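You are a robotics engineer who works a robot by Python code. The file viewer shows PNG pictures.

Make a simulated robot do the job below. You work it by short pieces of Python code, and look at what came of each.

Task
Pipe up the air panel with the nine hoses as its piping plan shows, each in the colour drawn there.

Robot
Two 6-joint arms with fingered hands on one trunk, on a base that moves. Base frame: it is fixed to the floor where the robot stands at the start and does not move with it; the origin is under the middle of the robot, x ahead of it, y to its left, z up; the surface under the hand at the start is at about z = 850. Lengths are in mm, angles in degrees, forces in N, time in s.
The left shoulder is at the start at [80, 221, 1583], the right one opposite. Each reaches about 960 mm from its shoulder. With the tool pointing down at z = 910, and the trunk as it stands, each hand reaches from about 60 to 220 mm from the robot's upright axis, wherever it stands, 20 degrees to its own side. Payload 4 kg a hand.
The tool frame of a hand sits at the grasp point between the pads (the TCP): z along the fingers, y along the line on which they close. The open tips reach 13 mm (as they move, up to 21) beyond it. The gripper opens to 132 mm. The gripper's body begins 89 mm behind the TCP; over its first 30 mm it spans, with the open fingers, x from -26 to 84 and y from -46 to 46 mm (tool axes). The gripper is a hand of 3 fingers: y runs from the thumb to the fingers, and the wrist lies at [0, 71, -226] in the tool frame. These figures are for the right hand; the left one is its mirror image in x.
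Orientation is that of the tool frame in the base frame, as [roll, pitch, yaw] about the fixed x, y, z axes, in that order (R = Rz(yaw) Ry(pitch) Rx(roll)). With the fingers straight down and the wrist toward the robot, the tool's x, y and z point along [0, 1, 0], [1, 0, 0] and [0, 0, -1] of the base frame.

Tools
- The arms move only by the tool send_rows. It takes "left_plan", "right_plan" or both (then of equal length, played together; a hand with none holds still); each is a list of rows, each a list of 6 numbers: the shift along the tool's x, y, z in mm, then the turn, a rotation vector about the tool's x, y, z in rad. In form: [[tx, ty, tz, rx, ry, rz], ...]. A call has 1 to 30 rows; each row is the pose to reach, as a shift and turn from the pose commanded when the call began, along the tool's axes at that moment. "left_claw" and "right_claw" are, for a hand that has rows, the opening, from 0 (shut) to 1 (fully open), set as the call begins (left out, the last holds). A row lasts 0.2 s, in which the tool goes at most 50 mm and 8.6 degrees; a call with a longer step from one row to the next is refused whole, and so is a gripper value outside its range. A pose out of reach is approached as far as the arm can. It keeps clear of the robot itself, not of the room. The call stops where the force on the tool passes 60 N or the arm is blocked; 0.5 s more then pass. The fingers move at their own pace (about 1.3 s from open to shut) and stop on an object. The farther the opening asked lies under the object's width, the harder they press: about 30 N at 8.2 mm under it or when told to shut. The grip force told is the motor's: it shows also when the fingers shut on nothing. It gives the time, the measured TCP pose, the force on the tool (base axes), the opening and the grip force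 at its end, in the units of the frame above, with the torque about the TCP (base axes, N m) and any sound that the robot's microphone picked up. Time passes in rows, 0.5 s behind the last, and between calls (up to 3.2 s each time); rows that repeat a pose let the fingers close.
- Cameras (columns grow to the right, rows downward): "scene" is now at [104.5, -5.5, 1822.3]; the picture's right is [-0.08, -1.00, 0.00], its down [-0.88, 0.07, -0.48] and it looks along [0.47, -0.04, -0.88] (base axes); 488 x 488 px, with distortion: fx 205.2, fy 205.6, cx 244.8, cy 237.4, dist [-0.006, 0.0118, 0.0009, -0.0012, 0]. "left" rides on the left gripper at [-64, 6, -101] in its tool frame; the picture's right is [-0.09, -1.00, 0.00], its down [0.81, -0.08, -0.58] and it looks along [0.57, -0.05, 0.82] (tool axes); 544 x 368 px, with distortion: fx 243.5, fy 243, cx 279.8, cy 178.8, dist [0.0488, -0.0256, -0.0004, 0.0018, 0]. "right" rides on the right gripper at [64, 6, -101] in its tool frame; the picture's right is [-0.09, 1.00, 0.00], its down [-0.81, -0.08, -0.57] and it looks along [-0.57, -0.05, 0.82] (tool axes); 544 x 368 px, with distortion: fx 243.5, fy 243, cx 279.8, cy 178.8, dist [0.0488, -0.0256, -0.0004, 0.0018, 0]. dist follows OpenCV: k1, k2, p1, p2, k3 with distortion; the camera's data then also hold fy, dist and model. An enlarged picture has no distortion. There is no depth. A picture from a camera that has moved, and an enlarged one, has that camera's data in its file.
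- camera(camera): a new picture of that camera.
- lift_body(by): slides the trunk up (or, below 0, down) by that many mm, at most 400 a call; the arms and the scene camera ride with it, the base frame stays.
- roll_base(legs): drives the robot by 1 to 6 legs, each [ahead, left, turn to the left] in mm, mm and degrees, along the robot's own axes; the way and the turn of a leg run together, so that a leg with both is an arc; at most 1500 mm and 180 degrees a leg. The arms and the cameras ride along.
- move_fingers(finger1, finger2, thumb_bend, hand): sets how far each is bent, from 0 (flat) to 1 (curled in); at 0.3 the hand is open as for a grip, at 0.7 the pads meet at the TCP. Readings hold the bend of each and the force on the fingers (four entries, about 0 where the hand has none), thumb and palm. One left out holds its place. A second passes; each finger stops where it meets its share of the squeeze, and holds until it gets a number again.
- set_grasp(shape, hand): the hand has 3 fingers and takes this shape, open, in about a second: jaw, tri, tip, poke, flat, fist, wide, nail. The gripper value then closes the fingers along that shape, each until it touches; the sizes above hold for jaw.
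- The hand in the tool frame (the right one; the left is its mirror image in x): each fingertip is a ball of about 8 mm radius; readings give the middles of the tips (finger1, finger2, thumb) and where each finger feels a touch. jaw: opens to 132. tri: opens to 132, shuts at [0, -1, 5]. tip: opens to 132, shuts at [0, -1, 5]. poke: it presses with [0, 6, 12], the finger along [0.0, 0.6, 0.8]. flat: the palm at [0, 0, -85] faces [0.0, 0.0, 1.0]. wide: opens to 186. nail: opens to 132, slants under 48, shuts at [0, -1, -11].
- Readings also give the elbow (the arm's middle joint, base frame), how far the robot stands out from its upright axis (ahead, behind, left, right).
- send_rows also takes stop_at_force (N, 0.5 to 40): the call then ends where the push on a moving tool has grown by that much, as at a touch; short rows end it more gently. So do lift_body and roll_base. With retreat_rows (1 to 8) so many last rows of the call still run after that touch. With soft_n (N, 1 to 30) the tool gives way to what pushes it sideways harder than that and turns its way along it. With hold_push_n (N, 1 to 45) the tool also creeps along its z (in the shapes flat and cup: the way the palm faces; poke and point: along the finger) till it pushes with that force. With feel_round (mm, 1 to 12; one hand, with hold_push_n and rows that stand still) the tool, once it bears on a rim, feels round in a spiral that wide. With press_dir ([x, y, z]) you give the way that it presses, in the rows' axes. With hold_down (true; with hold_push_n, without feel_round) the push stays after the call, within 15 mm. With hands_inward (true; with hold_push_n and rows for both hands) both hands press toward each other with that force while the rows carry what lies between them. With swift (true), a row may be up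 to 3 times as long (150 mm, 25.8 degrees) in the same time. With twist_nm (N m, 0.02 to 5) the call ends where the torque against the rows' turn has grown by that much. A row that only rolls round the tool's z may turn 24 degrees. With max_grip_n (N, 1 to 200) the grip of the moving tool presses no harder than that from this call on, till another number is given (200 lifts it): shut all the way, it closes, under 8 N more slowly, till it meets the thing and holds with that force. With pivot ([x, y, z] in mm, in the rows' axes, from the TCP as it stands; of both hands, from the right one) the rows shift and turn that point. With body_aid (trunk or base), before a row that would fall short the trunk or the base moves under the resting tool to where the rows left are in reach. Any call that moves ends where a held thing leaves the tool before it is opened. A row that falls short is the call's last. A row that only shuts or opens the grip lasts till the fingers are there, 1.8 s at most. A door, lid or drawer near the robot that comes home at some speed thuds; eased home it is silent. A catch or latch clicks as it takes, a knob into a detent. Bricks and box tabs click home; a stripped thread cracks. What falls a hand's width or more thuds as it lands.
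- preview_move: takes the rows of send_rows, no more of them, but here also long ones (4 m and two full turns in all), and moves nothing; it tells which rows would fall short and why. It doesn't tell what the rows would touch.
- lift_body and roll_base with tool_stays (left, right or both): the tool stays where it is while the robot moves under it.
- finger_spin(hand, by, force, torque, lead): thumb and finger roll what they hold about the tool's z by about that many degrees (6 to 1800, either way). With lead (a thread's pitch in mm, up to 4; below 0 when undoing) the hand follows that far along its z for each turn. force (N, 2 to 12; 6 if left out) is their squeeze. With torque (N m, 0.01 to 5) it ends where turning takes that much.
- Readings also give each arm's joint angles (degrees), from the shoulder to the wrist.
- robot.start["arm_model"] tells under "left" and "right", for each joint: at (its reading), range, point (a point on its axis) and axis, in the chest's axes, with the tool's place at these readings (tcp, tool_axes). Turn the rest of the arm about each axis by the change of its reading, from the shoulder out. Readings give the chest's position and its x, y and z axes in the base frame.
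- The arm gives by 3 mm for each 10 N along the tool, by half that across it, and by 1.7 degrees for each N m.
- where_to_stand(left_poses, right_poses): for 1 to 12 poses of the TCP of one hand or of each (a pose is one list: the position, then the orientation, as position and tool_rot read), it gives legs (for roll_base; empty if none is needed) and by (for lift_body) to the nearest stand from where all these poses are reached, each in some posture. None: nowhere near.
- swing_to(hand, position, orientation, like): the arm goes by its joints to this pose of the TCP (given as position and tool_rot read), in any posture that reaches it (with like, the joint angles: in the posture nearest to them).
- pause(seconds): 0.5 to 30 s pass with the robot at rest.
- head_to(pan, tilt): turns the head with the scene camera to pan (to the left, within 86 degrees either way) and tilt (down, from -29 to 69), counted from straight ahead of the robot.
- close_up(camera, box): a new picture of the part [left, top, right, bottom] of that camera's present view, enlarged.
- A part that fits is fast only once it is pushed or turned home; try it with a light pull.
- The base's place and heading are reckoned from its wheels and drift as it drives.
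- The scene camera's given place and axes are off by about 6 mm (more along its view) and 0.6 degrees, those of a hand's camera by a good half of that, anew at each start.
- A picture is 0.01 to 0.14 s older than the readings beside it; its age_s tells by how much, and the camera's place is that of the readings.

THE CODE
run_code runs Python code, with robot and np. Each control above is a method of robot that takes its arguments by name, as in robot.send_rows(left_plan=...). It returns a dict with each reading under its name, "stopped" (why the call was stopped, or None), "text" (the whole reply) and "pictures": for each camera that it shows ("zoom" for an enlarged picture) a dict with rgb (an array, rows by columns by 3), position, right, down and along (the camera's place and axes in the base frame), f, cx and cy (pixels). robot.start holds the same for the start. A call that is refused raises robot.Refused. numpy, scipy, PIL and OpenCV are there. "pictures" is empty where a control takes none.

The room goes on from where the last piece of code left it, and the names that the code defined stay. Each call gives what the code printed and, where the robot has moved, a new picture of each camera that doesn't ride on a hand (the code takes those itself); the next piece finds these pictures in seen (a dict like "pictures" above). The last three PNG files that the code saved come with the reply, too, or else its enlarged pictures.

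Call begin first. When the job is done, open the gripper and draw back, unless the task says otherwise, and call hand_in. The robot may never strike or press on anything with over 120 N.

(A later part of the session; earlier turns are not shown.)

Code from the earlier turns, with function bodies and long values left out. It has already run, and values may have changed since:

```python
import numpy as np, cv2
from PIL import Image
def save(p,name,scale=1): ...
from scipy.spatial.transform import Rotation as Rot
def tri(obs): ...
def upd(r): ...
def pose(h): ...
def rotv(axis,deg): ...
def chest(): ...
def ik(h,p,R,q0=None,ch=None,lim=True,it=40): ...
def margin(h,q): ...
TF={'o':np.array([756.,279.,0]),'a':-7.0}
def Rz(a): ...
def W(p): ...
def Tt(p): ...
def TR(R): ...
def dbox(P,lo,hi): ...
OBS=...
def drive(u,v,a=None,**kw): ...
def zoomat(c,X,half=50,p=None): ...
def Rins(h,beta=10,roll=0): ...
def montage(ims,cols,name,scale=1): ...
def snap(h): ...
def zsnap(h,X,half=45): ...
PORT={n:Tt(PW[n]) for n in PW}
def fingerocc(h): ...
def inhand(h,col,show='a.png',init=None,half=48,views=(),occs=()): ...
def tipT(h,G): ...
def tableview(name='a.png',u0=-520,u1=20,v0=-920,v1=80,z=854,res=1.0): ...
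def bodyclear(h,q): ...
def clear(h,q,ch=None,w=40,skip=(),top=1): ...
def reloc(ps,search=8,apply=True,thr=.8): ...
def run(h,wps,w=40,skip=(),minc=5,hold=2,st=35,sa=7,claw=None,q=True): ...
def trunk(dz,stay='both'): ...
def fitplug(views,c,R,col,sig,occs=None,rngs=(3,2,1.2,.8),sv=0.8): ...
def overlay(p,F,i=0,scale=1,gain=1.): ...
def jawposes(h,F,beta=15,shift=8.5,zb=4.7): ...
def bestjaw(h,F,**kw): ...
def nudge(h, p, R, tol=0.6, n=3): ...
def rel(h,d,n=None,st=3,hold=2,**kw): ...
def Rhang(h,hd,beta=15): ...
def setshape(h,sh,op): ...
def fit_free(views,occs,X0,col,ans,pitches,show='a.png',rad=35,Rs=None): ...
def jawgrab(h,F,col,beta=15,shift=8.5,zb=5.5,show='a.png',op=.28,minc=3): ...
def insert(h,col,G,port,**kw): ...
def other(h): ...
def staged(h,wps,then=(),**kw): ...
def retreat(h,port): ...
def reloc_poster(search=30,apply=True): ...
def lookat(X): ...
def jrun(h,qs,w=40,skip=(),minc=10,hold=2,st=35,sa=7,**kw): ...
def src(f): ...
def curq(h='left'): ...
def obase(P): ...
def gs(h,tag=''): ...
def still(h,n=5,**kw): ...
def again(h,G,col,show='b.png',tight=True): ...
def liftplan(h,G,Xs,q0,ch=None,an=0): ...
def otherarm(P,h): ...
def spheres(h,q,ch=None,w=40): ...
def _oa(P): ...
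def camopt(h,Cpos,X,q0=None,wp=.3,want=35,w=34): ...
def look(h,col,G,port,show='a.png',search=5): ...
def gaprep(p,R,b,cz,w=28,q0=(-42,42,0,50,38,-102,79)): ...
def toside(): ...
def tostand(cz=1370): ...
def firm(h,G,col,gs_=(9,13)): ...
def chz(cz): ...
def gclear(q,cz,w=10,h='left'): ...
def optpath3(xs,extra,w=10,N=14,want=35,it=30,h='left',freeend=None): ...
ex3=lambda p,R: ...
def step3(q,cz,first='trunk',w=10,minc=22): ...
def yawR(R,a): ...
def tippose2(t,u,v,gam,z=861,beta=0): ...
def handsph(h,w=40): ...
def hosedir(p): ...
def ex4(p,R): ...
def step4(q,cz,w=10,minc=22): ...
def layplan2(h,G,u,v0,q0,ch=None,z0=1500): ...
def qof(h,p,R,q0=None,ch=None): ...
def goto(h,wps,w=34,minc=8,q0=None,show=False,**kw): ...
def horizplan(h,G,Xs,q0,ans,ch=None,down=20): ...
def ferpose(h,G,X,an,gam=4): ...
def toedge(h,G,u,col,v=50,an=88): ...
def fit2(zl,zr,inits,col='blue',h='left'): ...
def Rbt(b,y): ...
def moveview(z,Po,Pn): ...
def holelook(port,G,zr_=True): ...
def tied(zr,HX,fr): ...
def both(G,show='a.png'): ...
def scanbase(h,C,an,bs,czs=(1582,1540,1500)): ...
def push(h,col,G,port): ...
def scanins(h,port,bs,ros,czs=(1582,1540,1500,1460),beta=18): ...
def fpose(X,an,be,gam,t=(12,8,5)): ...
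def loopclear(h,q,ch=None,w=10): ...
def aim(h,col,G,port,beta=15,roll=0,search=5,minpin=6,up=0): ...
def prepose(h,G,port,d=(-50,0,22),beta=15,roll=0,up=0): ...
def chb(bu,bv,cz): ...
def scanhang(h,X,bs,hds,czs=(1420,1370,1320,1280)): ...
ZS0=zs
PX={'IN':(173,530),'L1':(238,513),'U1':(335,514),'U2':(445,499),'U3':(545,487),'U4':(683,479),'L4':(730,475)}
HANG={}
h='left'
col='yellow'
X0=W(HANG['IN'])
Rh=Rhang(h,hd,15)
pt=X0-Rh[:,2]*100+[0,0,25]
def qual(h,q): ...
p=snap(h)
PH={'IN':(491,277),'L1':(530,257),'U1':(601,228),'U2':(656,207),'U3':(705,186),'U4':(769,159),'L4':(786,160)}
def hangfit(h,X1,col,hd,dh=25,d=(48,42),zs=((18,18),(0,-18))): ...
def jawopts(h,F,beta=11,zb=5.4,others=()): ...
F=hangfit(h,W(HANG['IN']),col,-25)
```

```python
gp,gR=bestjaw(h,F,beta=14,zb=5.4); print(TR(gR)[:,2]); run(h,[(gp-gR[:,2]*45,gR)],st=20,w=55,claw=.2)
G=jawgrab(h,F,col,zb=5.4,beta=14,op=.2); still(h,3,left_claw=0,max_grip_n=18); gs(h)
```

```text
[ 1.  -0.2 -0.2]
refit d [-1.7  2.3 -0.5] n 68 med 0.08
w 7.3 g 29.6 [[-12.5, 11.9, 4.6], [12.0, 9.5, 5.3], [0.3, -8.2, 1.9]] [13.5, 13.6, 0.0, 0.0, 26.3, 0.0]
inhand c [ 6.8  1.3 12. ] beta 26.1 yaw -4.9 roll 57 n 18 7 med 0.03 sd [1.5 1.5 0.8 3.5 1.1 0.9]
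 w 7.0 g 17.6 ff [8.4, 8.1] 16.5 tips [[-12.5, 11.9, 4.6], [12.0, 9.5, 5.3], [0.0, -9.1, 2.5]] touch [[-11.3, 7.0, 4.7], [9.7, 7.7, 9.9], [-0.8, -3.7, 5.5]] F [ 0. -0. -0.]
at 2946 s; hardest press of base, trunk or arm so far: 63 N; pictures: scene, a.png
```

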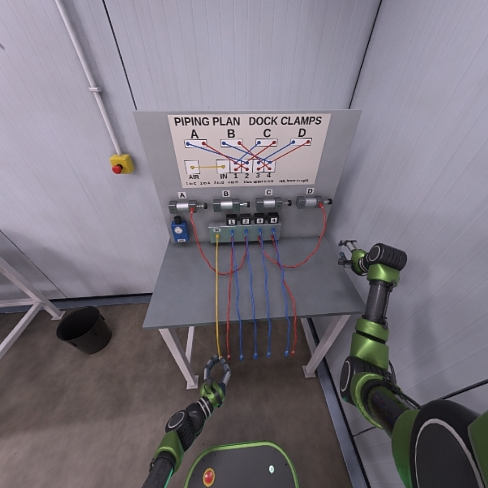

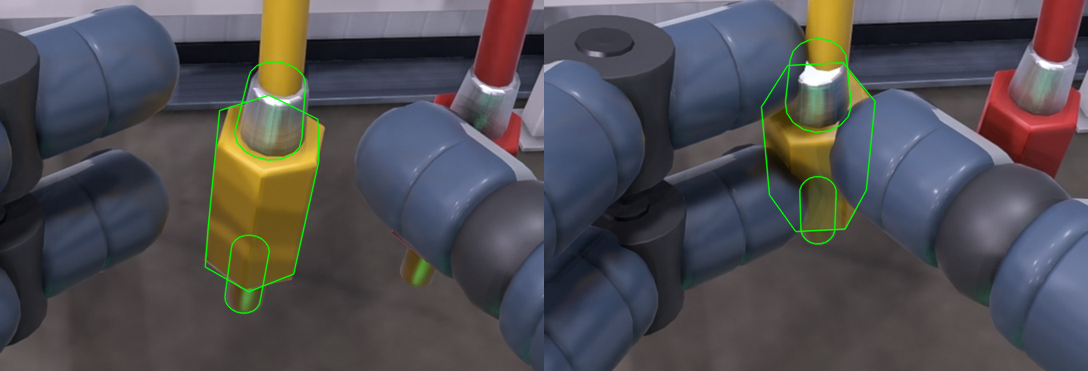

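```python
still(h,5,left_claw=.22,max_grip_n=30); tp,tR=pose(h); run(h,[(tp-tR[:,2]*40,tR)],st=12,claw=.22); still(h,4,left_claw=.4); upd(robot.pause(seconds=2))
F=hangfit(h,F['c'],col,-22,dh=40,d=(42,40),zs=((12,0),(0,-18))); JO=jawopts(h,F,others=['L1'])
```

```text
staged [1232.] [6]
UNSAFE left
left [-573.7 -258.8  686.9] q [-36.6 -32.3   0.  100.3 156.6 -13.8 -60.2] margin 7 err 0.1 jump 35 (119, 'table', 'tip')
Traceback (most recent call last):
  File "code365", line 2, in <module>
    F=hangfit(h,F['c'],col,-22,dh=40,d=(42,40),zs=((12,0),(0,-18))); JO=jawopts(h,F,others=['L1'])
  File "code363", line 7, in hangfit
    Rh=Rhang(h,hh,be); staged(h,[(X1-Rh[:,2]*dd+[0,0,dz],Rh)],hold=4,st=20,w=55); V.append(zsnap(h,X1,52)); O.append(fingerocc(h))
                       ~~~~~~^^^^^^^^^^^^^^^^^^^^^^^^^^^^^^^^^^^^^^^^^^^^^^^^^^^
  File "code95", line 35, in staged
    r=run(h,wps[i:j+1],**kw); i=j+1
  File "code60", line 6, in run
    if not safe(h,wps,w,skip,minc): raise RuntimeError('unsafe path')
                                    ^^^^^^^^^^^^^^^^^^^^^^^^^^^^^^^^^
RuntimeError: unsafe path
at 2956 s; hardest press of base, trunk or arm so far: 63 N; pictures: scene
```

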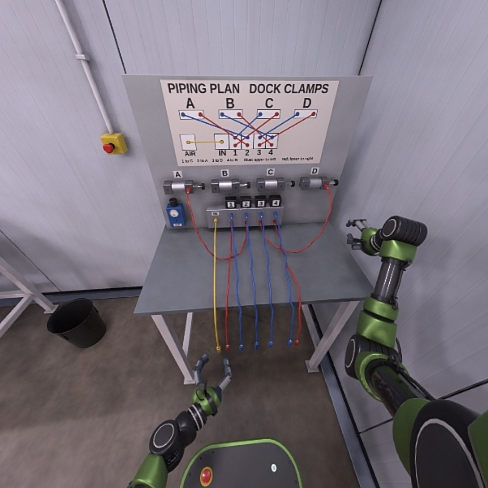

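```python
print(curq(h).round(),curq('right').round()); trunk(1345-chest()[0][2]); print(curq(h).round())
X1=F['c']
for hh,be,dz in((-12,12,0),(-15,12,0),(-45,0,-18),(-50,5,-10)):
    Rh=Rhang(h,hh,be); q,e=ik(h,X1-Rh[:,2]*40+[0,0,dz],Rh,q0=curq(h),lim=False); print(hh,np.round(q),round(qual(h,q)))
def hangfit(h,X1,col,views,dd=40,show='a.png'):
    V=[];O=[]
    for hh,be,dz in views:
        Rh=Rhang(h,hh,be); run(h,[(X1-Rh[:,2]*dd+[0,0,dz],Rh)],hold=4,st=20,w=55); V.append(zsnap(h,X1,52)); O.append(fingerocc(h))
    F=fit_free(V[::-1],O[::-1],X1,col,[180],[88,70],rad=22,show=show); F['V']=V
    return F
```

```text
[-18. -35.   0. 104. 105. -34. -16.] [  29.   32.    0.  104.   15. -109.  -21.]
[-18. -25.   0.  76. 125. -42. -41.]
-12 [-16. -22.   0.  72. 124. -44. -42.] 34
-15 [-10. -22.   0.  72. 115. -50. -37.] 34
-45 [ 19.  11.   0.  17.  78. -96. -62.] 1
-50 [  20.    5.    0.   36.   73. -100.  -48.] 13
at 2962 s; hardest press of base, trunk or arm so far: 63 N; pictures: scene
```

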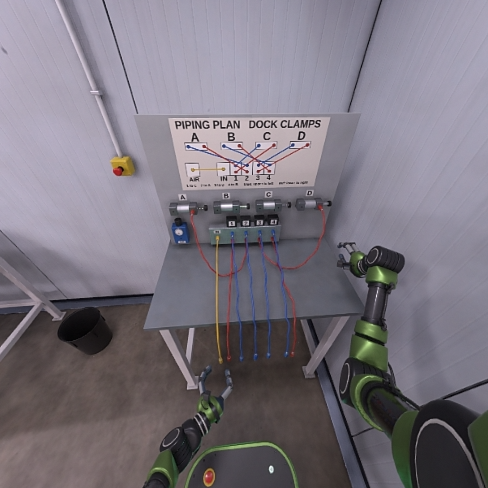

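```python
F=hangfit(h,X1,col,[(-50,6,-8),(-12,12,0)]); JO=jawopts(h,F,others=['L1'])
for i,v in enumerate(F['V'][::-1]):
    f=fitplug([v],F['c'],F['R'],col,[5,5,5,10,5,5],[fingerocc(h) if i==0 else ()]); d=F['c']-v['position']; d/=np.linalg.norm(d); print('single',i,(f['c']-F['c'])@d,Tt(f['c'])-F['T'],f['n'],f['med'])
```

```text
free plug [-532.4 -260.   677.1] an -37.8 pitch 89.6 n 185 56 med 0.10 tri [0.65, 0.65] offs [array([ 0.4, -0.2,  0.3])]
hd 78 z [ 0.2  1.  -0.2] [None, None, None, None, None, None] [[18.0, -10.0, -24.0]]
hd 18 z [ 0.9  0.3 -0.2] [None, None, None, -59, -66, -74] [[13.0, -33.0, -0.0]]
hd -42 z [ 0.7 -0.7 -0.2] [None, None, None, 16, 27, 27] [[7.0, -24.0, 31.0]]
single 0 -2.2858447646743225 [-1.8  0.5  1.3] 85 0.10586999239056893
single 1 0.22551662519680538 [ 0.5 -0.1  0.3] 96 0.05828240399598582
at 2970 s; hardest press of base, trunk or arm so far: 63 N; pictures: scene, a.png
```

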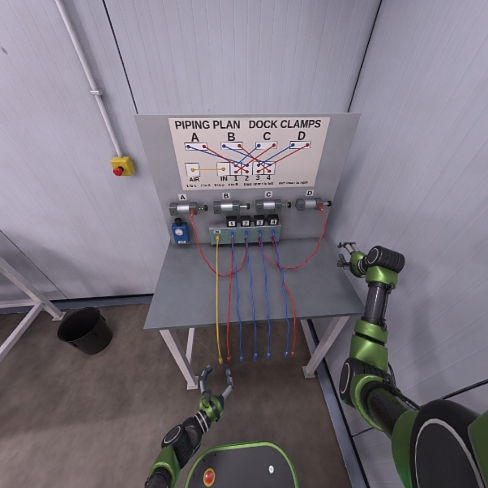

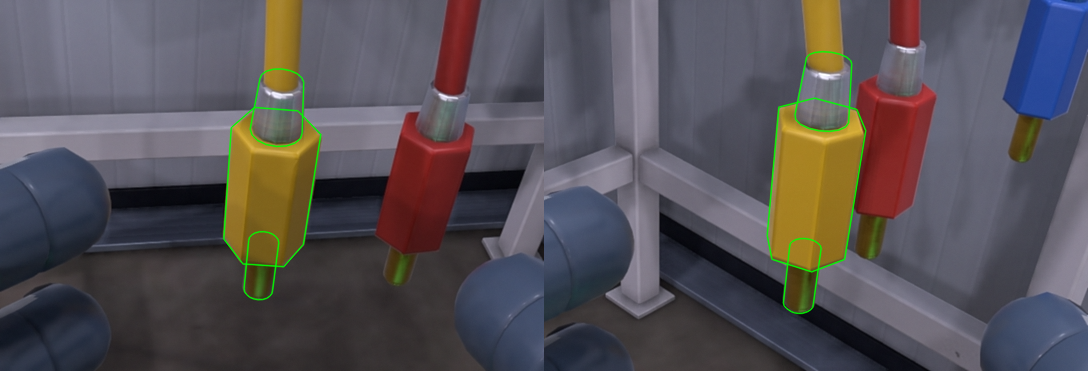

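```python
def jawgrab(h,F,col,beta=15,shift=8.5,zb=5.5,show='a.png',op=.28,minc=3,kd=1.0,grip=30):
    gp,gR=bestjaw(h,F,beta=beta,shift=shift,zb=zb)
    run(h,[(gp-gR[:,2]*25,gR)],claw=op,st=20,minc=minc); run(h,[(gp,gR)],st=8,hold=4,minc=minc)
    z=zsnap(h,F['c'],48); f=fitplug([z],F['c'],F['R'],col,[1.5,1.5,1.5,8,2,2],[fingerocc(h)])
    im0=overlay(z,f); d=f['c']-np.array(z['position']); d/=np.linalg.norm(d); dd=(f['c']-F['c'])@d; f['c']=f['c']-d*dd*(1-kd)
    print('refit d',Tt(f['c'])-Tt(F['c']),'depth %.1f'%dd,'rot',np.degrees(Rot.from_matrix(F['R'].T@f['R']).as_rotvec()),'n',f['n'],'med %.2f'%f['med'])
    if f['n']<45 or f['med']>.2: Image.fromarray(im0).save(show); raise RuntimeError('poor refit')
    gp,gR=min(jawposes(h,f,beta=beta,shift=shift,zb=zb),key=lambda o:Rot.from_matrix(o[1].T@gR).magnitude()); nudge(h,gp,gR,n=1)
    r=upd(robot.send_rows(**{h+'_plan':[[0]*6]*10,h+'_claw':0},max_grip_n=grip)); print('w',r[h+'_grip_width'],'g',r[h+'_grasp_force'],r[h+'_fingertips'],r[h+'_finger forces'])
    tp,tR=pose(h); G=inhand(h,col,init=(tR.T@(f['c']-tp),tR.T@f['R']),show=None); montage([im0,overlay(G['z'],G)],2,show)
    return G
gp,gR=bestjaw(h,F,beta=14,zb=5.2); print(TR(gR)[:,2]); run(h,[(gp-gR[:,2]*42,gR)],st=20,w=55,claw=.25)
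G=jawgrab(h,F,col,zb=5.2,beta=14,op=.25,kd=.1); still(h,3,left_claw=0,max_grip_n=18); gs(h)
```

```text
[ 0.7 -0.6 -0.2]
refit d [0.5 0.2 0.3] depth -1.6 rot [0.  1.2 1.4] n 74 med 0.09
w 8.2 g 30.1 [[-12.2, 12.2, 5.2], [12.0, 13.1, 4.7], [-0.1, -9.7, 3.1]] [11.8, 14.8, 0.0, 0.1, 28.9, 0.0]
inhand c [12.3  0.9  8.7] beta 3.9 yaw -5.2 roll 36 n 50 23 med 0.10 sd [1.4 0.1 1.1 1.6 1.  0.3]
 w 8.2 g 18.2 ff [7.7, 10.3] 19.7 tips [[-12.2, 12.2, 5.2], [12.0, 13.1, 4.7], [0.2, -11.0, 3.1]] touch [[-11.6, 6.4, 5.6], [10.6, 8.5, 4.6], [0.2, -5.2, 4.2]] F [-0.   0.  -0.2]
at 2984 s; hardest press of base, trunk or arm so far: 63 N; pictures: scene, a.png
```

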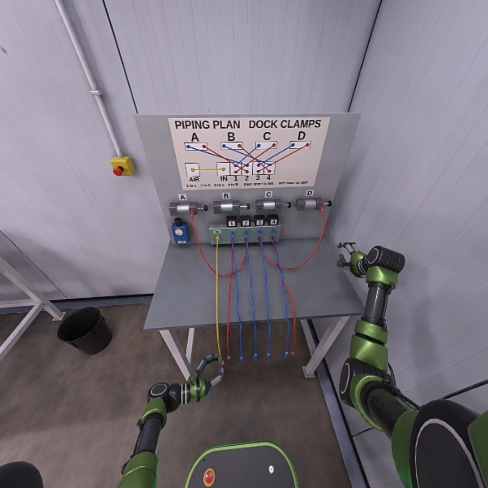

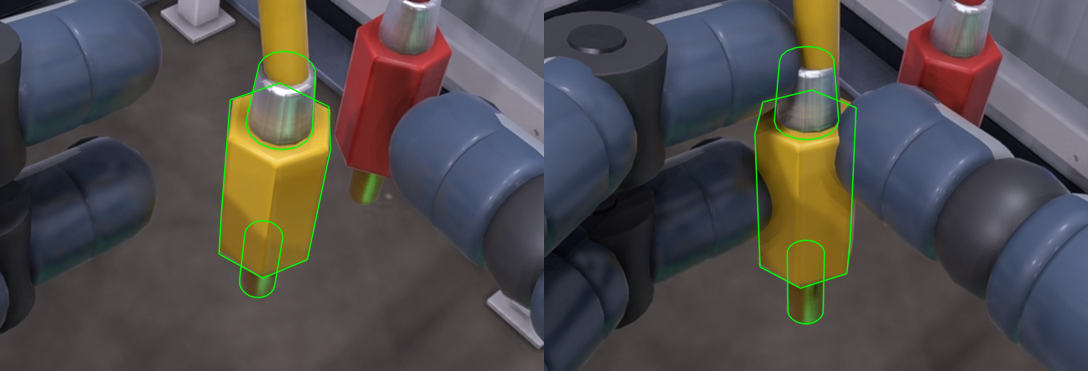

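```python
def letgo(h,back=30,op=.25):
    still(h,5,**{h+'_claw':op},max_grip_n=30); tp,tR=pose(h); run(h,[(tp-tR[:,2]*back,tR)],st=12); upd(robot.pause(seconds=2.5))
def refit1(h,F,col,kd=.1):
    z=zsnap(h,F['c'],48); fs=[fitplug([z],F['c'],F['R']@rotv([1,0,0],ro),col,[3,3,3,20,5,5],[fingerocc(h)],rngs=(4,3,2,1.2,.8)) for ro in(0,20,-20)]; f=max([x for x in fs if x],key=lambda f:f['n']/(.1+f['med']))
    Image.fromarray(overlay(z,f)).save('b.png'); d=f['c']-np.array(z['position']); d/=np.linalg.norm(d); dd=(f['c']-F['c'])@d; f['c']=f['c']-d*dd*(1-kd); f['T']=Tt(f['c'])
    print('refit1',f['T']-Tt(F['c']),'depth %.1f'%dd,'rot',np.degrees(Rot.from_matrix(F['R'].T@f['R']).as_rotvec()),f['n'],'%.2f'%f['med']); return f
letgo(h); F=refit1(h,F,col); JO=jawopts(h,F,others=['L1'])
G=jawgrab(h,F,col,zb=3.6,beta=15,op=.25,kd=.1,grip=22); gs(h)
```

```text
refit1 [-1.9 -0.6 -0.7] depth -1.9 rot [-12.2  -9.    1.7] 90 0.05
hd 32 z [ 0.8  0.5 -0.3] [None, None, -81, -92, -100, -108] [[13.0, -31.0, -5.0]]
hd -31 z [ 0.8 -0.5 -0.3] [None, None, 14, 26, 34, 40] [[7.0, -27.0, 27.0]]
refit d [1.  0.6 0.5] depth -2.0 rot [-0.3  0.1 -0.1] n 70 med 0.08
w 9.1 g 21.7 [[-12.0, 8.0, 4.2], [11.5, 10.8, 4.7], [0.6, -12.3, 2.9]] [7.7, 11.0, 0.1, 0.0, 20.4, 0.0]
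inhand c [ 7.  -0.8  3.2] beta 17.9 yaw -5.5 roll 30 n 49 10 med 0.08 sd [0.7 0.1 0.6 1.3 0.7 0.2]
 w 9.1 g 21.7 ff [7.7, 11.0] 20.4 tips [[-12.0, 8.0, 4.2], [11.5, 10.8, 4.7], [0.6, -12.3, 2.9]] touch [[-9.5, 5.2, 2.4], [11.3, 6.2, 4.9], [1.2, -7.8, 2.4]] F [-0.  -0.1 -0.1]
at 2998 s; hardest press of base, trunk or arm so far: 63 N; pictures: scene, b.png, a.png
```

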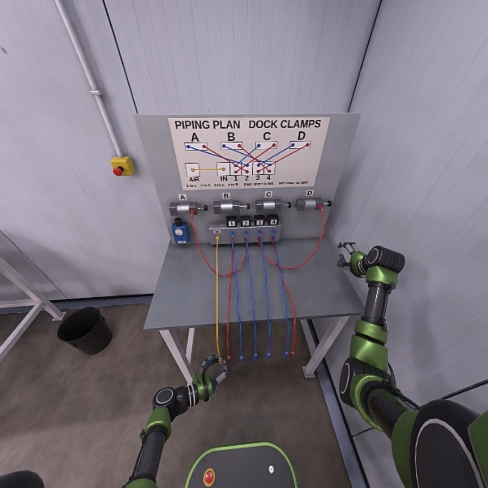

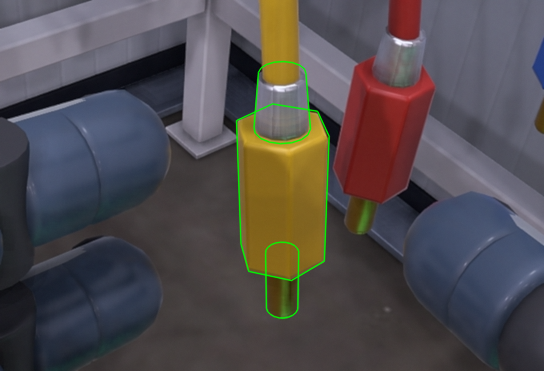

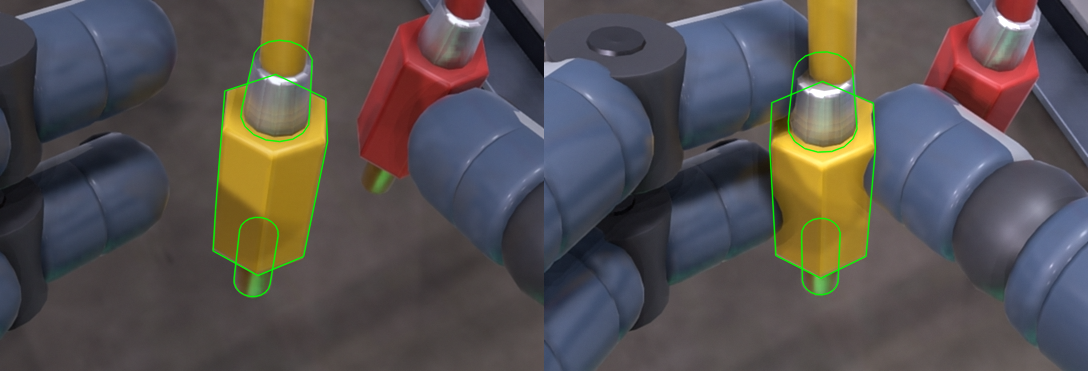

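```python
still(h,2,left_claw=0,max_grip_n=14)
tp,tR=pose(h); run(h,[(tp+Rz(TF['a'])@np.array([-20,15,25]),tR)],w=14,st=20)
trunk(1582-chest()[0][2],stay='right'); print(Tt(pose(h)[0]),curq(h).round())
qs=liftplan(h,G,[(-500,-190,980)],curq(h),an=100); qs+=liftplan(h,G,[(-440,-110,1000)],qs[-1],an=60); qs+=liftplan(h,G,[(-370,-70,1000)],qs[-1],an=10)
jrun(h,qs,w=14); gs(h); G=again(h,G,col,'b.png'); tableview(u0=-620,v1=130);
```

```text
[-555.6 -241.9  947.9] [  8. -20.   0.  84.  82. -75.  -6.]
q [ -10.   -8.    0.  104.    6. -100.   16.] pt [-500. -190.  980.] z [0.57, -0.02, -0.82] x [-0.09, 0.99, -0.09] (160, 'apron', 'tip')
q [ -1.  -7.   0. 103.  -9. -86.  -9.] pt [-440. -110. 1000.] z [0.76, -0.01, -0.65] x [0.18, 0.97, 0.19] (161, 'apron', 'finger')
q [  7.   5.   0.  90. -13. -76. -52.] pt [-370.  -70. 1000.] z [0.67, -0.27, -0.69] x [0.66, 0.64, 0.39] (166, 'apron', 'finger')
jrun left 23 (99, 'table', 'tip')
left T [-359.3  -60.4 1003.6] F [-0.3  0.4 -0.3] w 8.2 g 14.2 q [  7   4   0  91 -13 -76 -52]
 w 8.2 g 14.2 ff [4.9, 7.4] 13.1 tips [[-11.7, 8.8, 4.9], [11.5, 10.8, 4.7], [0.6, -12.3, 2.9]] touch [[-9.2, 5.6, 1.1], [11.1, 5.9, 4.9], [0.6, -6.5, 4.0]] F [ 0.2  0.2 -0.2]
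inhand c [ 7.3 -1.   3.9] beta 17.7 yaw -5.7 roll 30 n 52 med 0.06
at 3015 s; hardest press of base, trunk or arm so far: 63 N; pictures: scene, b.png, a.png
```

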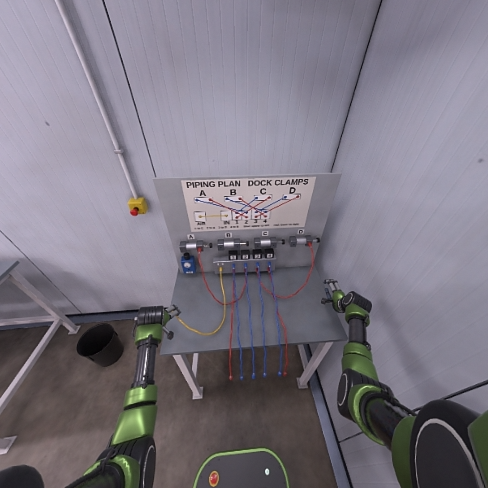

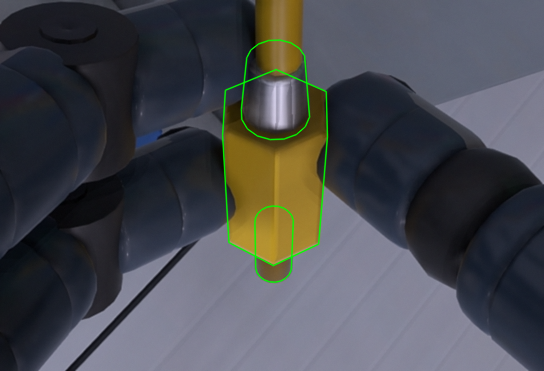

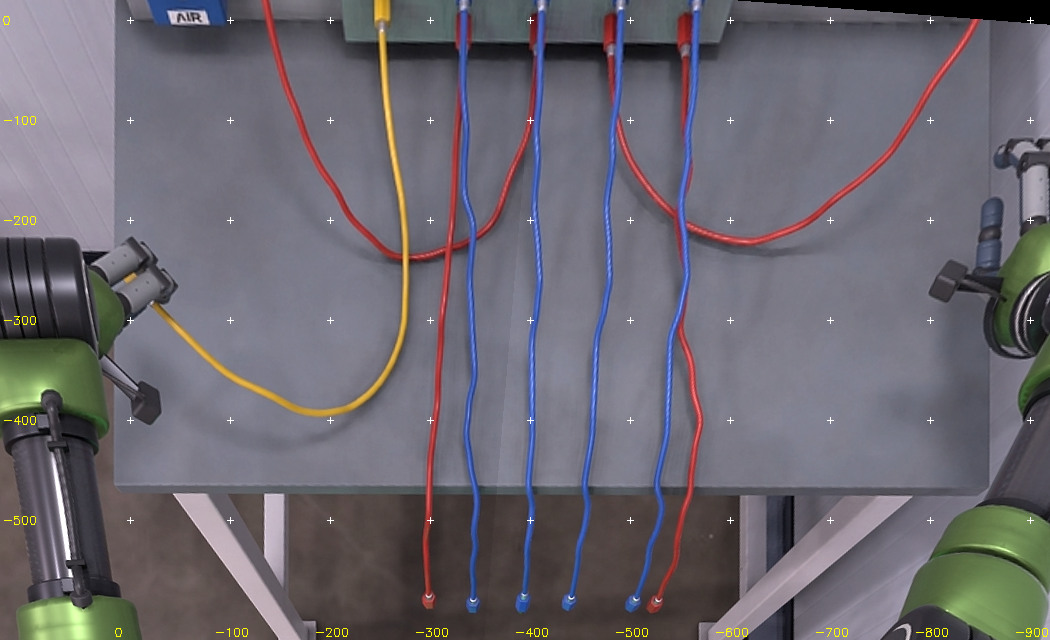

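```python
port='AIR'; BE=18
for bu,bv in((-780,-320),(-780,-260),(-820,-260)):
  for RO in(-15,-25,-35):
    best=None
    for cz in(1582,1540,1500,1460):
        ch=chb(bu,bv,cz); m=99
        for d in((-150,0,60),(-50,0,22),(15,0,0)):
            q,e=ik(h,*prepose(h,G,port,d,roll=RO,beta=BE,up=2),ch=ch,lim=False); m=min(m,qual(h,q) if e<1 else -50)
        if best is None or m>best[0]: best=(round(m),cz,np.round(q).tolist(),clear(h,q,ch,w=14,top=2),loopclear(h,q,ch))
    print(bu,bv,RO,best)
```

```text
-780 -320 -15 (27, 1500, [3.0, 28.0, 0.0, 62.0, -25.0, -70.0, -84.0], [(-12, 'air', 'tip'), (25, 'cyl', 'cam'), (949, 'body', 'elbow')], (57, 'wrist'))
-780 -320 -25 (27, 1500, [7.0, 29.0, 0.0, 60.0, -13.0, -68.0, -89.0], [(-12, 'air', 'tip'), (36, 'cyl', 'palm'), (971, 'body', 'elbow')], (65, 'finger'))
-780 -320 -35 (25, 1500, [11.0, 30.0, 0.0, 56.0, -2.0, -67.0, -94.0], [(-12, 'air', 'tip'), (43, 'panel', 'tip'), (1004, 'body', 'elbow')], (72, 'finger'))
-780 -260 -15 (23, 1500, [-3.0, 28.0, 0.0, 62.0, -27.0, -73.0, -78.0], [(-12, 'air', 'tip'), (25, 'cyl', 'cam'), (931, 'body', 'elbow')], (57, 'wrist'))
-780 -260 -25 (25, 1500, [1.0, 28.0, 0.0, 61.0, -15.0, -70.0, -83.0], [(-12, 'air', 'tip'), (36, 'cyl', 'palm'), (942, 'body', 'elbow')], (65, 'finger'))
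-780 -260 -35 (26, 1500, [5.0, 29.0, 0.0, 59.0, -4.0, -68.0, -87.0], [(-12, 'air', 'tip'), (43, 'panel', 'tip'), (964, 'body', 'elbow')], (72, 'finger'))
-820 -260 -15 (19, 1460, [-3.0, 36.0, 0.0, 56.0, -26.0, -74.0, -79.0], [(-12, 'air', 'tip'), (25, 'cyl', 'cam'), (1044, 'body', 'elbow')], (57, 'wrist'))
-820 -260 -25 (20, 1460, [1.0, 36.0, 0.0, 56.0, -15.0, -72.0, -83.0], [(-12, 'air', 'tip'), (36, 'cyl', 'palm'), (1055, 'body', 'elbow')], (65, 'finger'))
-820 -260 -35 (21, 1460, [5.0, 36.0, 0.0, 53.0, -4.0, -70.0, -87.0], [(-12, 'air', 'tip'), (43, 'panel', 'tip'), (1075, 'body', 'elbow')], (72, 'finger'))
at 3015 s; hardest press of base, trunk or arm so far: 63 N; pictures: none, as the robot has not moved
```

```python
drive(-780,-320,tool_stays='both'); lookat([0,-400,1100]); reloc_poster(); RO=-25; UP=2
zs=zoomat('scene',W([-48,-72,960]),16)
pp=prepose(h,G,port,(-55,0,15),roll=RO,beta=BE,up=UP); fin=prepose(h,G,port,(15,0,0),roll=RO,beta=BE,up=UP)
staged(h,[(W([-220,-70,985]),Rins(h,28,RO)),pp],then=[fin],w=14,st=25,hold=3); reloc([snap(h)]); gs(h)
G=again(h,G,col,None); zh=zsnap(h,W([-48,-72,955]),75); save(zs,'a.png',1.5); save(zh,'b.png',1.5)
```

```text
base [-788.2 -320.4   -1. ] None [526.0, 290.0, 344.0, 518.0]
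poster n 14 shift [-3.65, -2.08, -0.22] med 0.06
staged [1580. 1580. 1580.] [8, 30, 10]
reloc: too few 1
 w 8.2 g 14.7 ff [4.8, 7.4] 13.1 tips [[-11.7, 8.8, 4.9], [11.5, 10.8, 4.7], [0.6, -12.3, 2.9]] touch [[-9.7, 5.0, 2.8], [11.7, 5.5, 5.4], [1.4, -7.2, 4.1]] F [ 0.2  0.2 -0.8]
inhand c [ 6.9 -1.   3.5] beta 17.8 yaw -5.8 roll 30 n 52 med 0.07
at 3026 s; hardest press of base, trunk or arm so far: 63 N; pictures: scene, a.png, b.png
```

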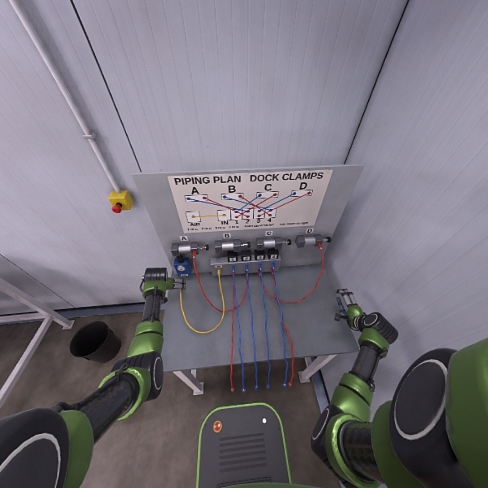

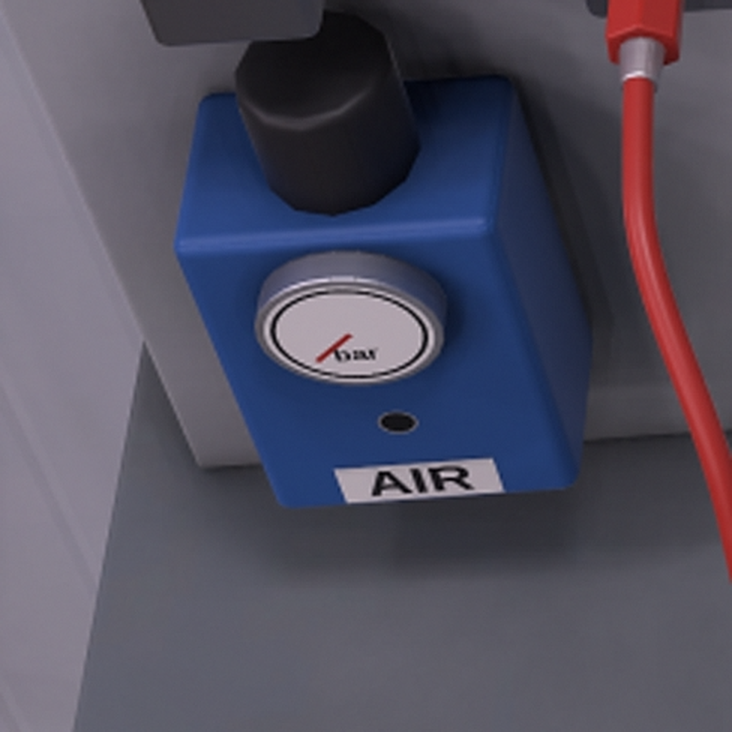

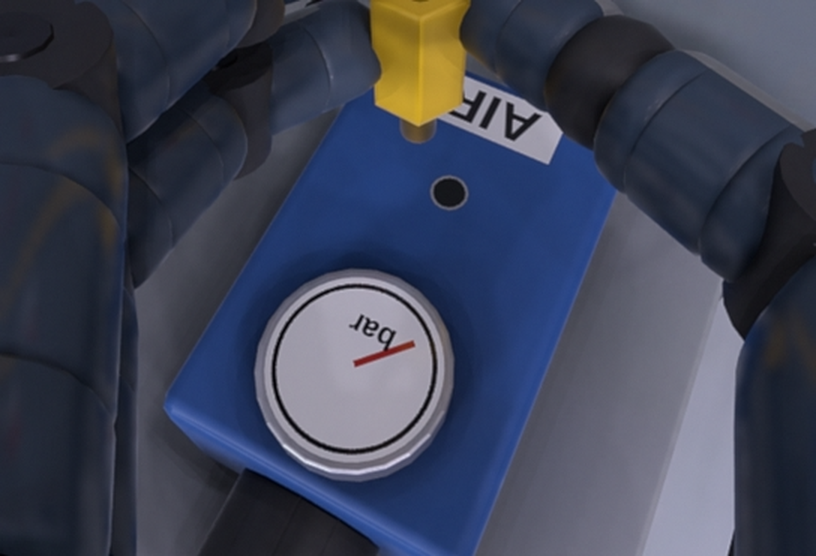

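```python
Xh,e=tri([(zs,397/1.5,422/1.5),(zh,449/1.5,193/1.5)]); print('hole',Tt(Xh),e)
Xg,e=tri([(zs,350/1.5,334/1.5),(zh,355/1.5,368/1.5)]); print('gauge',Tt(Xg),e,'r',97/1.5/zh['f']*((Xg-zh['position'])@zh['along']))
gc=Tt(Xg)-Tt(Xh)+PORT['AIR']; print(gc)
def dair(P):
    P=np.atleast_2d(P); rr=np.maximum(np.hypot(P[:,1]-gc[1],P[:,2]-gc[2])-19,0); du=np.maximum(gc[0]-1-P[:,0],0)
    return np.minimum(dbox(P,[-43.5,-104,890],[0,-38,1040]),np.hypot(rr,du))
OBS['air']=dair
for RO_,UP_ in((-25,2),(-15,2),(-5,2),(-25,4)):
    q,e=ik(h,*prepose(h,G,port,(13,0,0),roll=RO_,beta=BE,up=UP_),ch=chz(1510),lim=False); C_,r_,nm=spheres(h,q,chz(1510),14); d=dair(Tt(C_))-r_
    print(RO_,UP_,[(nm[i],round(d[i])) for i in np.argsort(d)[:5]],loopclear(h,q,chz(1510)))
```

```text
hole [-44.5 -73.3 931.3] [0.15, 0.15]
gauge [-52.  -73.3 977.1] [0.09, 0.09] r 19.287062870985846
[-50.  -72.8 975.6]
-25 2 [('tip', 1), ('finger', 5), ('finger', 5), ('tip', 9), ('finger', 9)] (64, 'finger')
-15 2 [('tip', 1), ('finger', 5), ('finger', 8), ('tip', 9), ('finger', 10)] (57, 'wrist')
-5 2 [('tip', 1), ('finger', 5), ('tip', 9), ('finger', 10), ('finger', 12)] (33, 'palm')
-25 4 [('tip', 1), ('finger', 6), ('finger', 6), ('tip', 9), ('finger', 9)] (63, 'finger')
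at 3026 s; hardest press of base, trunk or arm so far: 63 N; pictures: none, as the robot has not moved
```

```python
trunk(1520-chest()[0][2]); still(h,3,left_claw=0,max_grip_n=27); gs(h); G=again(h,G,col,None); RO=-22
G=aim(h,col,G,port,roll=RO,beta=BE,up=UP)
d=G['c']-np.array(G['z']['position']); d/=np.linalg.norm(d); G['ct']=G['ct']+pose(h)[1].T@d*1.8; G['err']=G['hole']-tipT(h,G); print(G['ct'],G['err'])
```

```text
w 9.0 g 26.9 ff [9.1, 14.0] 25.5 tips [[-12.1, 9.6, 4.0], [11.5, 10.8, 4.7], [0.6, -12.3, 2.9]] touch [[-9.6, 4.3, 2.1], [11.6, 5.9, 4.7], [1.2, -6.3, 2.5]] F [ 0.   0.2 -0.4]
inhand c [ 7.4 -0.7  3.6] beta 18.9 yaw -6.0 roll 29 n 51 med 0.09
inhand c [ 6.9 -0.7  2.8] beta 19.9 yaw -6.0 roll 28 n 53 13 med 0.06 sd [0.7 0.3 0.4 1.2 0.5 0.3]
  tip-port [-16.1  -0.3   0.1] dir [-0.6  1.1] hole (array([0. , 0.4, 0.3]), np.float64(3.66), 60, 0.03)
inhand c [ 6.8 -0.6  2.7] beta 20.7 yaw -6.3 roll 27 n 49 10 med 0.08 sd [0.7 0.2 0.5 1.4 0.5 0.4]
  tip-port [-7.3 -0.6 -1.2] dir [0.2 1.2] hole (array([ 0. , -1.2, -0. ]), np.float64(3.65), 42, 0.02)
err [ 7.3 -0.6  1.1]
[ 7.9 -0.7  4.1] [ 5.7 -0.2  2. ]
at 3033 s; hardest press of base, trunk or arm so far: 63 N; pictures: scene, a.png
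```

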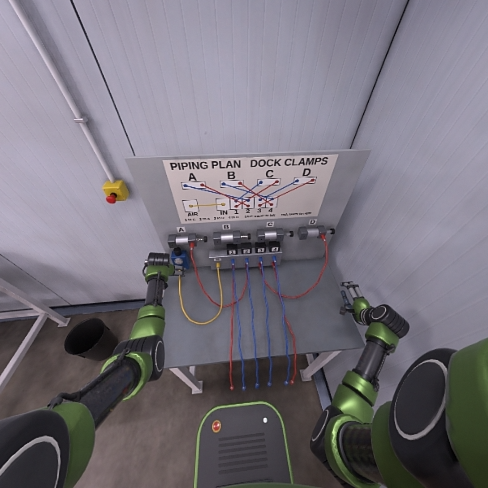

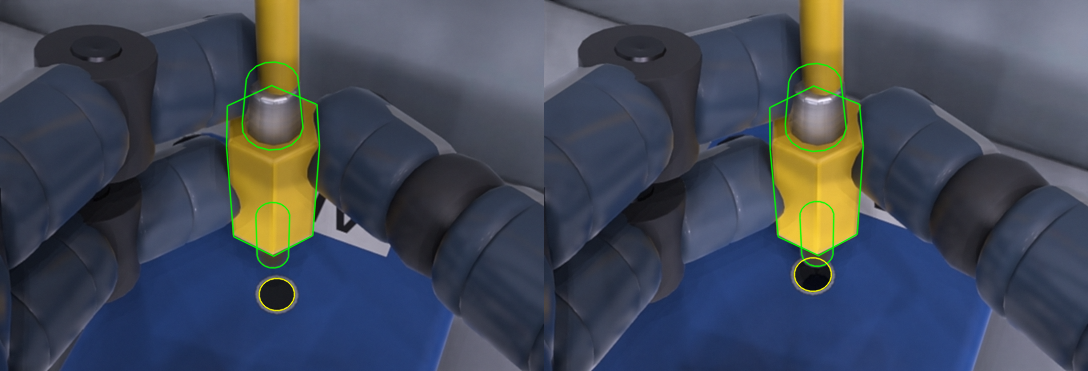

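```python
G['err']=G['err']+[-.5,0,-.2]; insert(h,col,G,port)
```

```text
push 3.3:-3,-0,-0 4.4:-5,0,1 7.0:-4,-0,0 8.4:-7,0,1 8.6:-10,0,0 9.6:-13,0,1 10.7:-16,-0,2 13.8:-13,1,2 ['heard: snap']
 pull [-3.4  0.5  5.4] depth 13.4 ['hardest press of base, trunk or arm so far: 63 N', 'stops so far: 1']
 seated AIR [-13.   -0.7   2. ] n 58
at 3050 s; hardest press of base, trunk or arm so far: 63 N; pictures: scene, b.png
```

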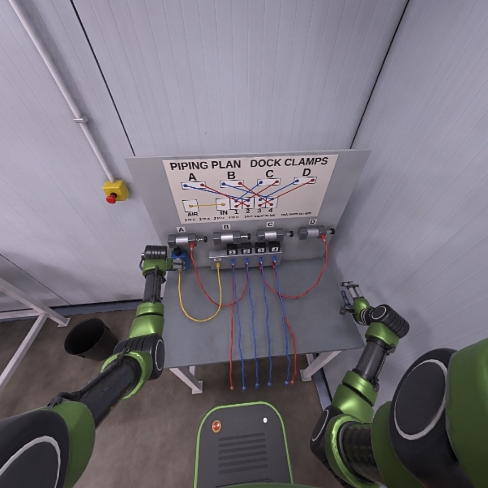

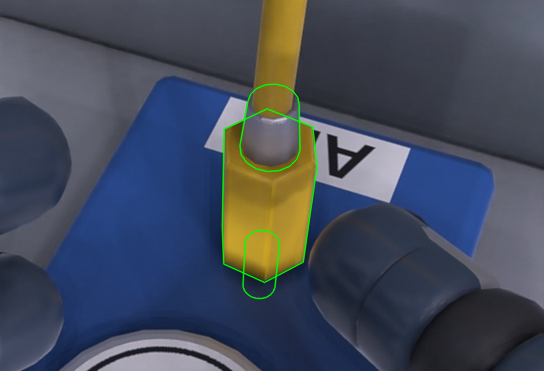

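```python
rel(h,[-45,15,35],st=15); retreat(h,port); tableview(u0=-620,v1=130);
drive(-980,-420,tool_stays='right'); lookat([0,-400,1100]); reloc_poster()
def hangscan(h,X,hds,czs=(1500,1460,1420,1380,1340,1300)):
    for hd in hds:
        R=Rhang(h,hd,12); row=[]
        for cz in czs:
            m=99
            for back in(0,45):
                q,e=ik(h,W(X)-R[:,2]*back,R,ch=chz(cz),lim=False); m=min(m,qual(h,q) if e<1 else -50)
            row.append(round(m))
        print(hd,row,np.round(q))
hangscan('left',HANG['U2'],(-50,-40,-30,-20,-10,0,10,20))
```

```text
staged [1523. 1523.] [36, 20]
base [-976.7 -422.6   -0.4] None [721.0, 290.0, 341.0, 412.0]
poster n 14 shift [2.45, 0.31, -0.03] med 0.05
-50 [-50, -50, -50, 8, 22, 20] [ 11. -11.   0.  73.  77. -95. -21.]
-40 [-50, -50, -50, 15, 26, 33] [  6. -17.   0.  78.  84. -82. -20.]
-30 [-50, -50, -50, 18, 28, 36] [ -3. -22.   0.  81.  93. -66. -22.]
-20 [-50, -50, -50, 20, 30, 37] [-18. -25.   0.  83. 111. -45. -28.]
-10 [-50, -50, -2, 5, 10, 16] [-37. -25.   0.  83. 148. -26. -55.]
0 [-50, -50, -50, -36, -20, -22] [-53. -23.   0.  82.  31.  24.  71.]
10 [-50, -50, -50, 18, 27, 21] [-63. -18.   0.  79.  63.  36.  46.]
20 [-50, -50, -50, 13, 25, -45] [ -68.  -12.    0.   74. -103.  -48.  217.]
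at 3069 s; hardest press of base, trunk or arm so far: 63 N; pictures: scene, a.png
```

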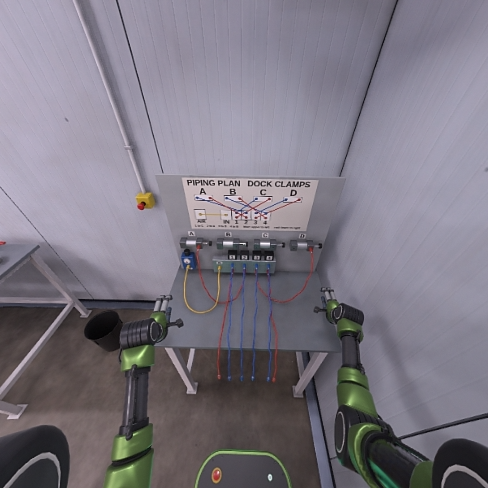

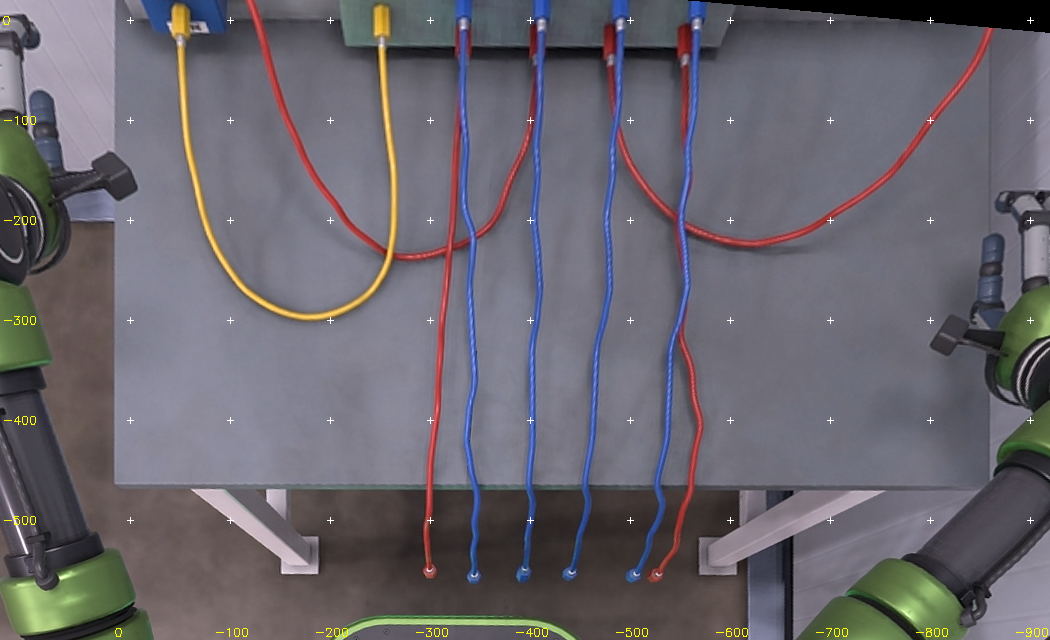

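```python
def downto(h,X,hd,cz=1335,back=75,be=8):
    R=Rhang(h,hd,be); q,e=ik(h,W(X)-R[:,2]*back,R,ch=chz(cz),lim=False); print('q*',np.round(q),round(e,1),round(qual(h,q)))
    assert e<1 and qual(h,q)>8
    jrun(h,[q],w=40,minc=25); trunk(cz-chest()[0][2],stay=other(h)); setshape(h,'jaw',.35); print(Tt(pose(h)[0]))
h='left'; col='blue'; key='U2'
downto(h,HANG[key],-42)
F=hangfit(h,W(HANG[key]),col,[(-42,6,-8),(-14,12,0)],dd=50); JO=jawopts(h,F,others=['U1','U3'])
```

```text
q* [ 15. -13.   0.  64.  81. -91. -34.] 0.0 24
jrun left 18 (93, 'table', 'tip')
left T [-584.2 -355.4  923.9] F [ 0.8  0.7 -0.4] w 32.1 g 0.2 q [ 14 -13   0  64  81 -91 -34]
[-584.  -356.8  683.5]
free plug [-528.1 -406.   673. ] an 172.9 pitch 79.5 n 220 73 med 0.07 tri [0.1, 0.1] offs [array([-1.3,  0.2,  0.1])]
hd 89 z [ 0.   1.  -0.2] [None, None, None, None, None, None] [[-9.0, 13.0, 65.0], [15.0, 1.0, -46.0]]
hd 28 z [ 0.8  0.4 -0.3] [None, None, -80, -93, -103, -111] [[-1.0, 58.0, 24.0], [10.0, -46.0, -21.0]]
hd -35 z [ 0.8 -0.5 -0.3] [None, None, 13, 25, 33, 40] [[10.0, 45.0, -35.0], [-0.0, -48.0, 31.0]]
at 3082 s; hardest press of base, trunk or arm so far: 63 N; pictures: scene, a.png
```

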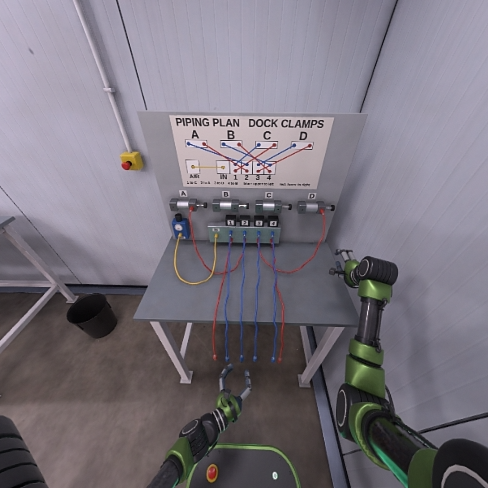

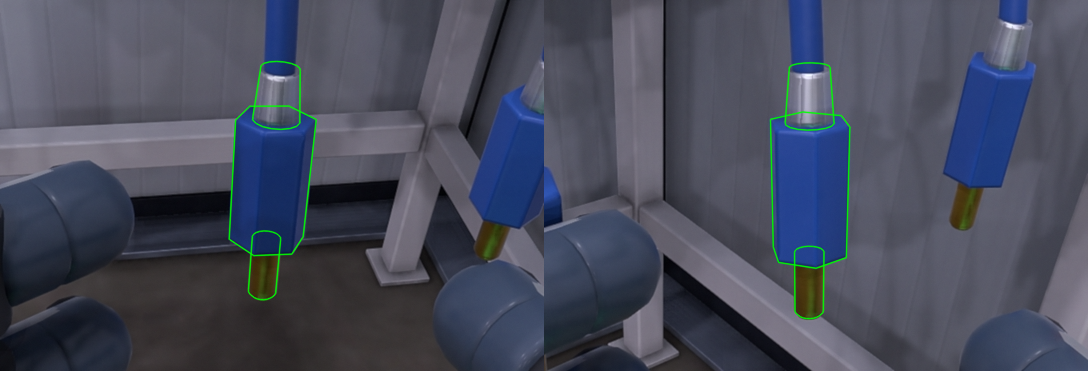

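```python
gp,gR=bestjaw(h,F,beta=12,zb=4.4); print(TR(gR)[:,2]); run(h,[(gp-gR[:,2]*50,gR)],st=20,w=55,claw=.2,hold=2)
G=jawgrab(h,F,col,zb=4.4,beta=12,op=.2,kd=.5,grip=25); gs(h)
```

```text
[ 0.8 -0.5 -0.4]
refit d [-1.7  0.7  0.3] depth -2.4 rot [-1.3 -0.   0.1] n 82 med 0.05
w 9.1 g 25.0 [[-11.8, 12.2, 4.2], [12.4, 14.4, 4.9], [0.0, -9.7, 3.0]] [8.4, 12.9, 0.1, 0.0, 23.7, 0.0]
inhand c [8.7 2.2 4. ] beta 15.1 yaw -4.2 roll 34 n 58 13 med 0.07 sd [0.7 0.3 0.5 1.4 0.6 0.4]
 w 9.1 g 25.0 ff [8.4, 12.9] 23.7 tips [[-11.8, 12.2, 4.2], [12.4, 14.4, 4.9], [0.0, -9.7, 3.0]] touch [[-10.1, 7.1, 2.0], [11.5, 8.6, 4.5], [0.1, -3.3, 2.2]] F [-0.  0.  0.]
at 3091 s; hardest press of base, trunk or arm so far: 63 N; pictures: scene, a.png
```

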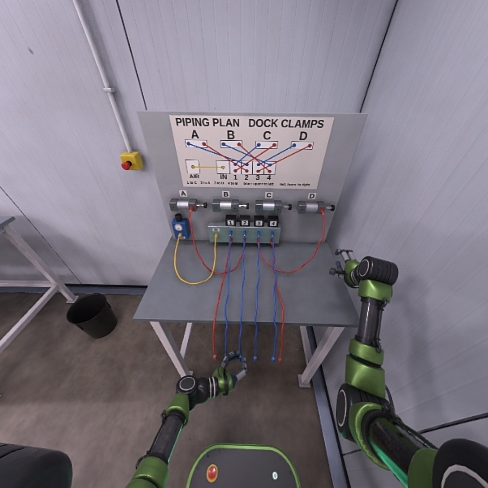

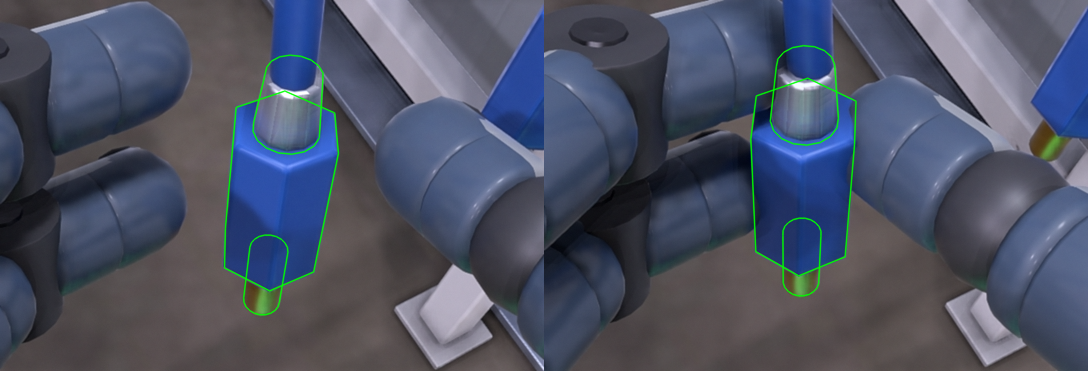

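```python
def upturn(h,G,pts,ans):
    still(h,2,**{h+'_claw':0},max_grip_n=14)
    tp,tR=pose(h); zf=tR[:,2]*[1,1,0]; run(h,[(tp-zf*40+[0,0,25],tR)],w=14,st=20)
    trunk(1582-chest()[0][2],stay=other(h)); print(Tt(pose(h)[0]),curq(h).round()); qs=[curq(h)]
    for X,an in zip(pts,ans): qs+=liftplan(h,G,[X],qs[-1],an=an)
    jrun(h,qs[1:],w=14); gs(h); return again(h,G,col,'b.png')
G=upturn(h,G,[(-500,-320,1000),(-430,-210,1070),(-350,-110,1120)],(100,60,10)); tableview(u0=-620,v1=130);
```

```text
[-561.1 -383.4  952.9] [ -1. -21.   0.  84.  85. -69.  -6.]
q [-14. -12.   0. 109.   8. -93.  17.] pt [-500. -320. 1000.] z [0.66, -0.09, -0.75] x [-0.04, 0.99, -0.16] (177, 'apron', 'tip')
q [  1. -11.   0. 114.  -6. -85. -10.] pt [-430. -210. 1070.] z [0.85, -0.04, -0.53] x [0.14, 0.98, 0.15] (224, 'apron', 'finger')
q [ 17.  10.   0. 103.  -5. -91. -59.] pt [-350. -110. 1120.] z [0.72, -0.29, -0.63] x [0.6, 0.71, 0.36] (280, 'arm', 'up')
jrun left 24 (116, 'table', 'tip')
left T [-344.4  -95.7 1121.7] F [-0.2 -0.5  0. ] w 8.8 g 14.3 q [ 17   9   0 104  -5 -90 -59]
 w 8.8 g 14.3 ff [5.0, 7.5] 13.6 tips [[-12.2, 12.2, 4.2], [12.4, 14.4, 4.9], [0.0, -9.7, 3.0]] touch [[-10.6, 7.0, 2.0], [10.2, 8.4, 5.2], [0.3, -4.0, 3.2]] F [ 0.1  0.6 -0.6]
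inhand c [8.1 2.2 3.8] beta 14.3 yaw -4.3 roll 33 n 61 med 0.06
at 3104 s; hardest press of base, trunk or arm so far: 63 N; pictures: scene, b.png, a.png
```

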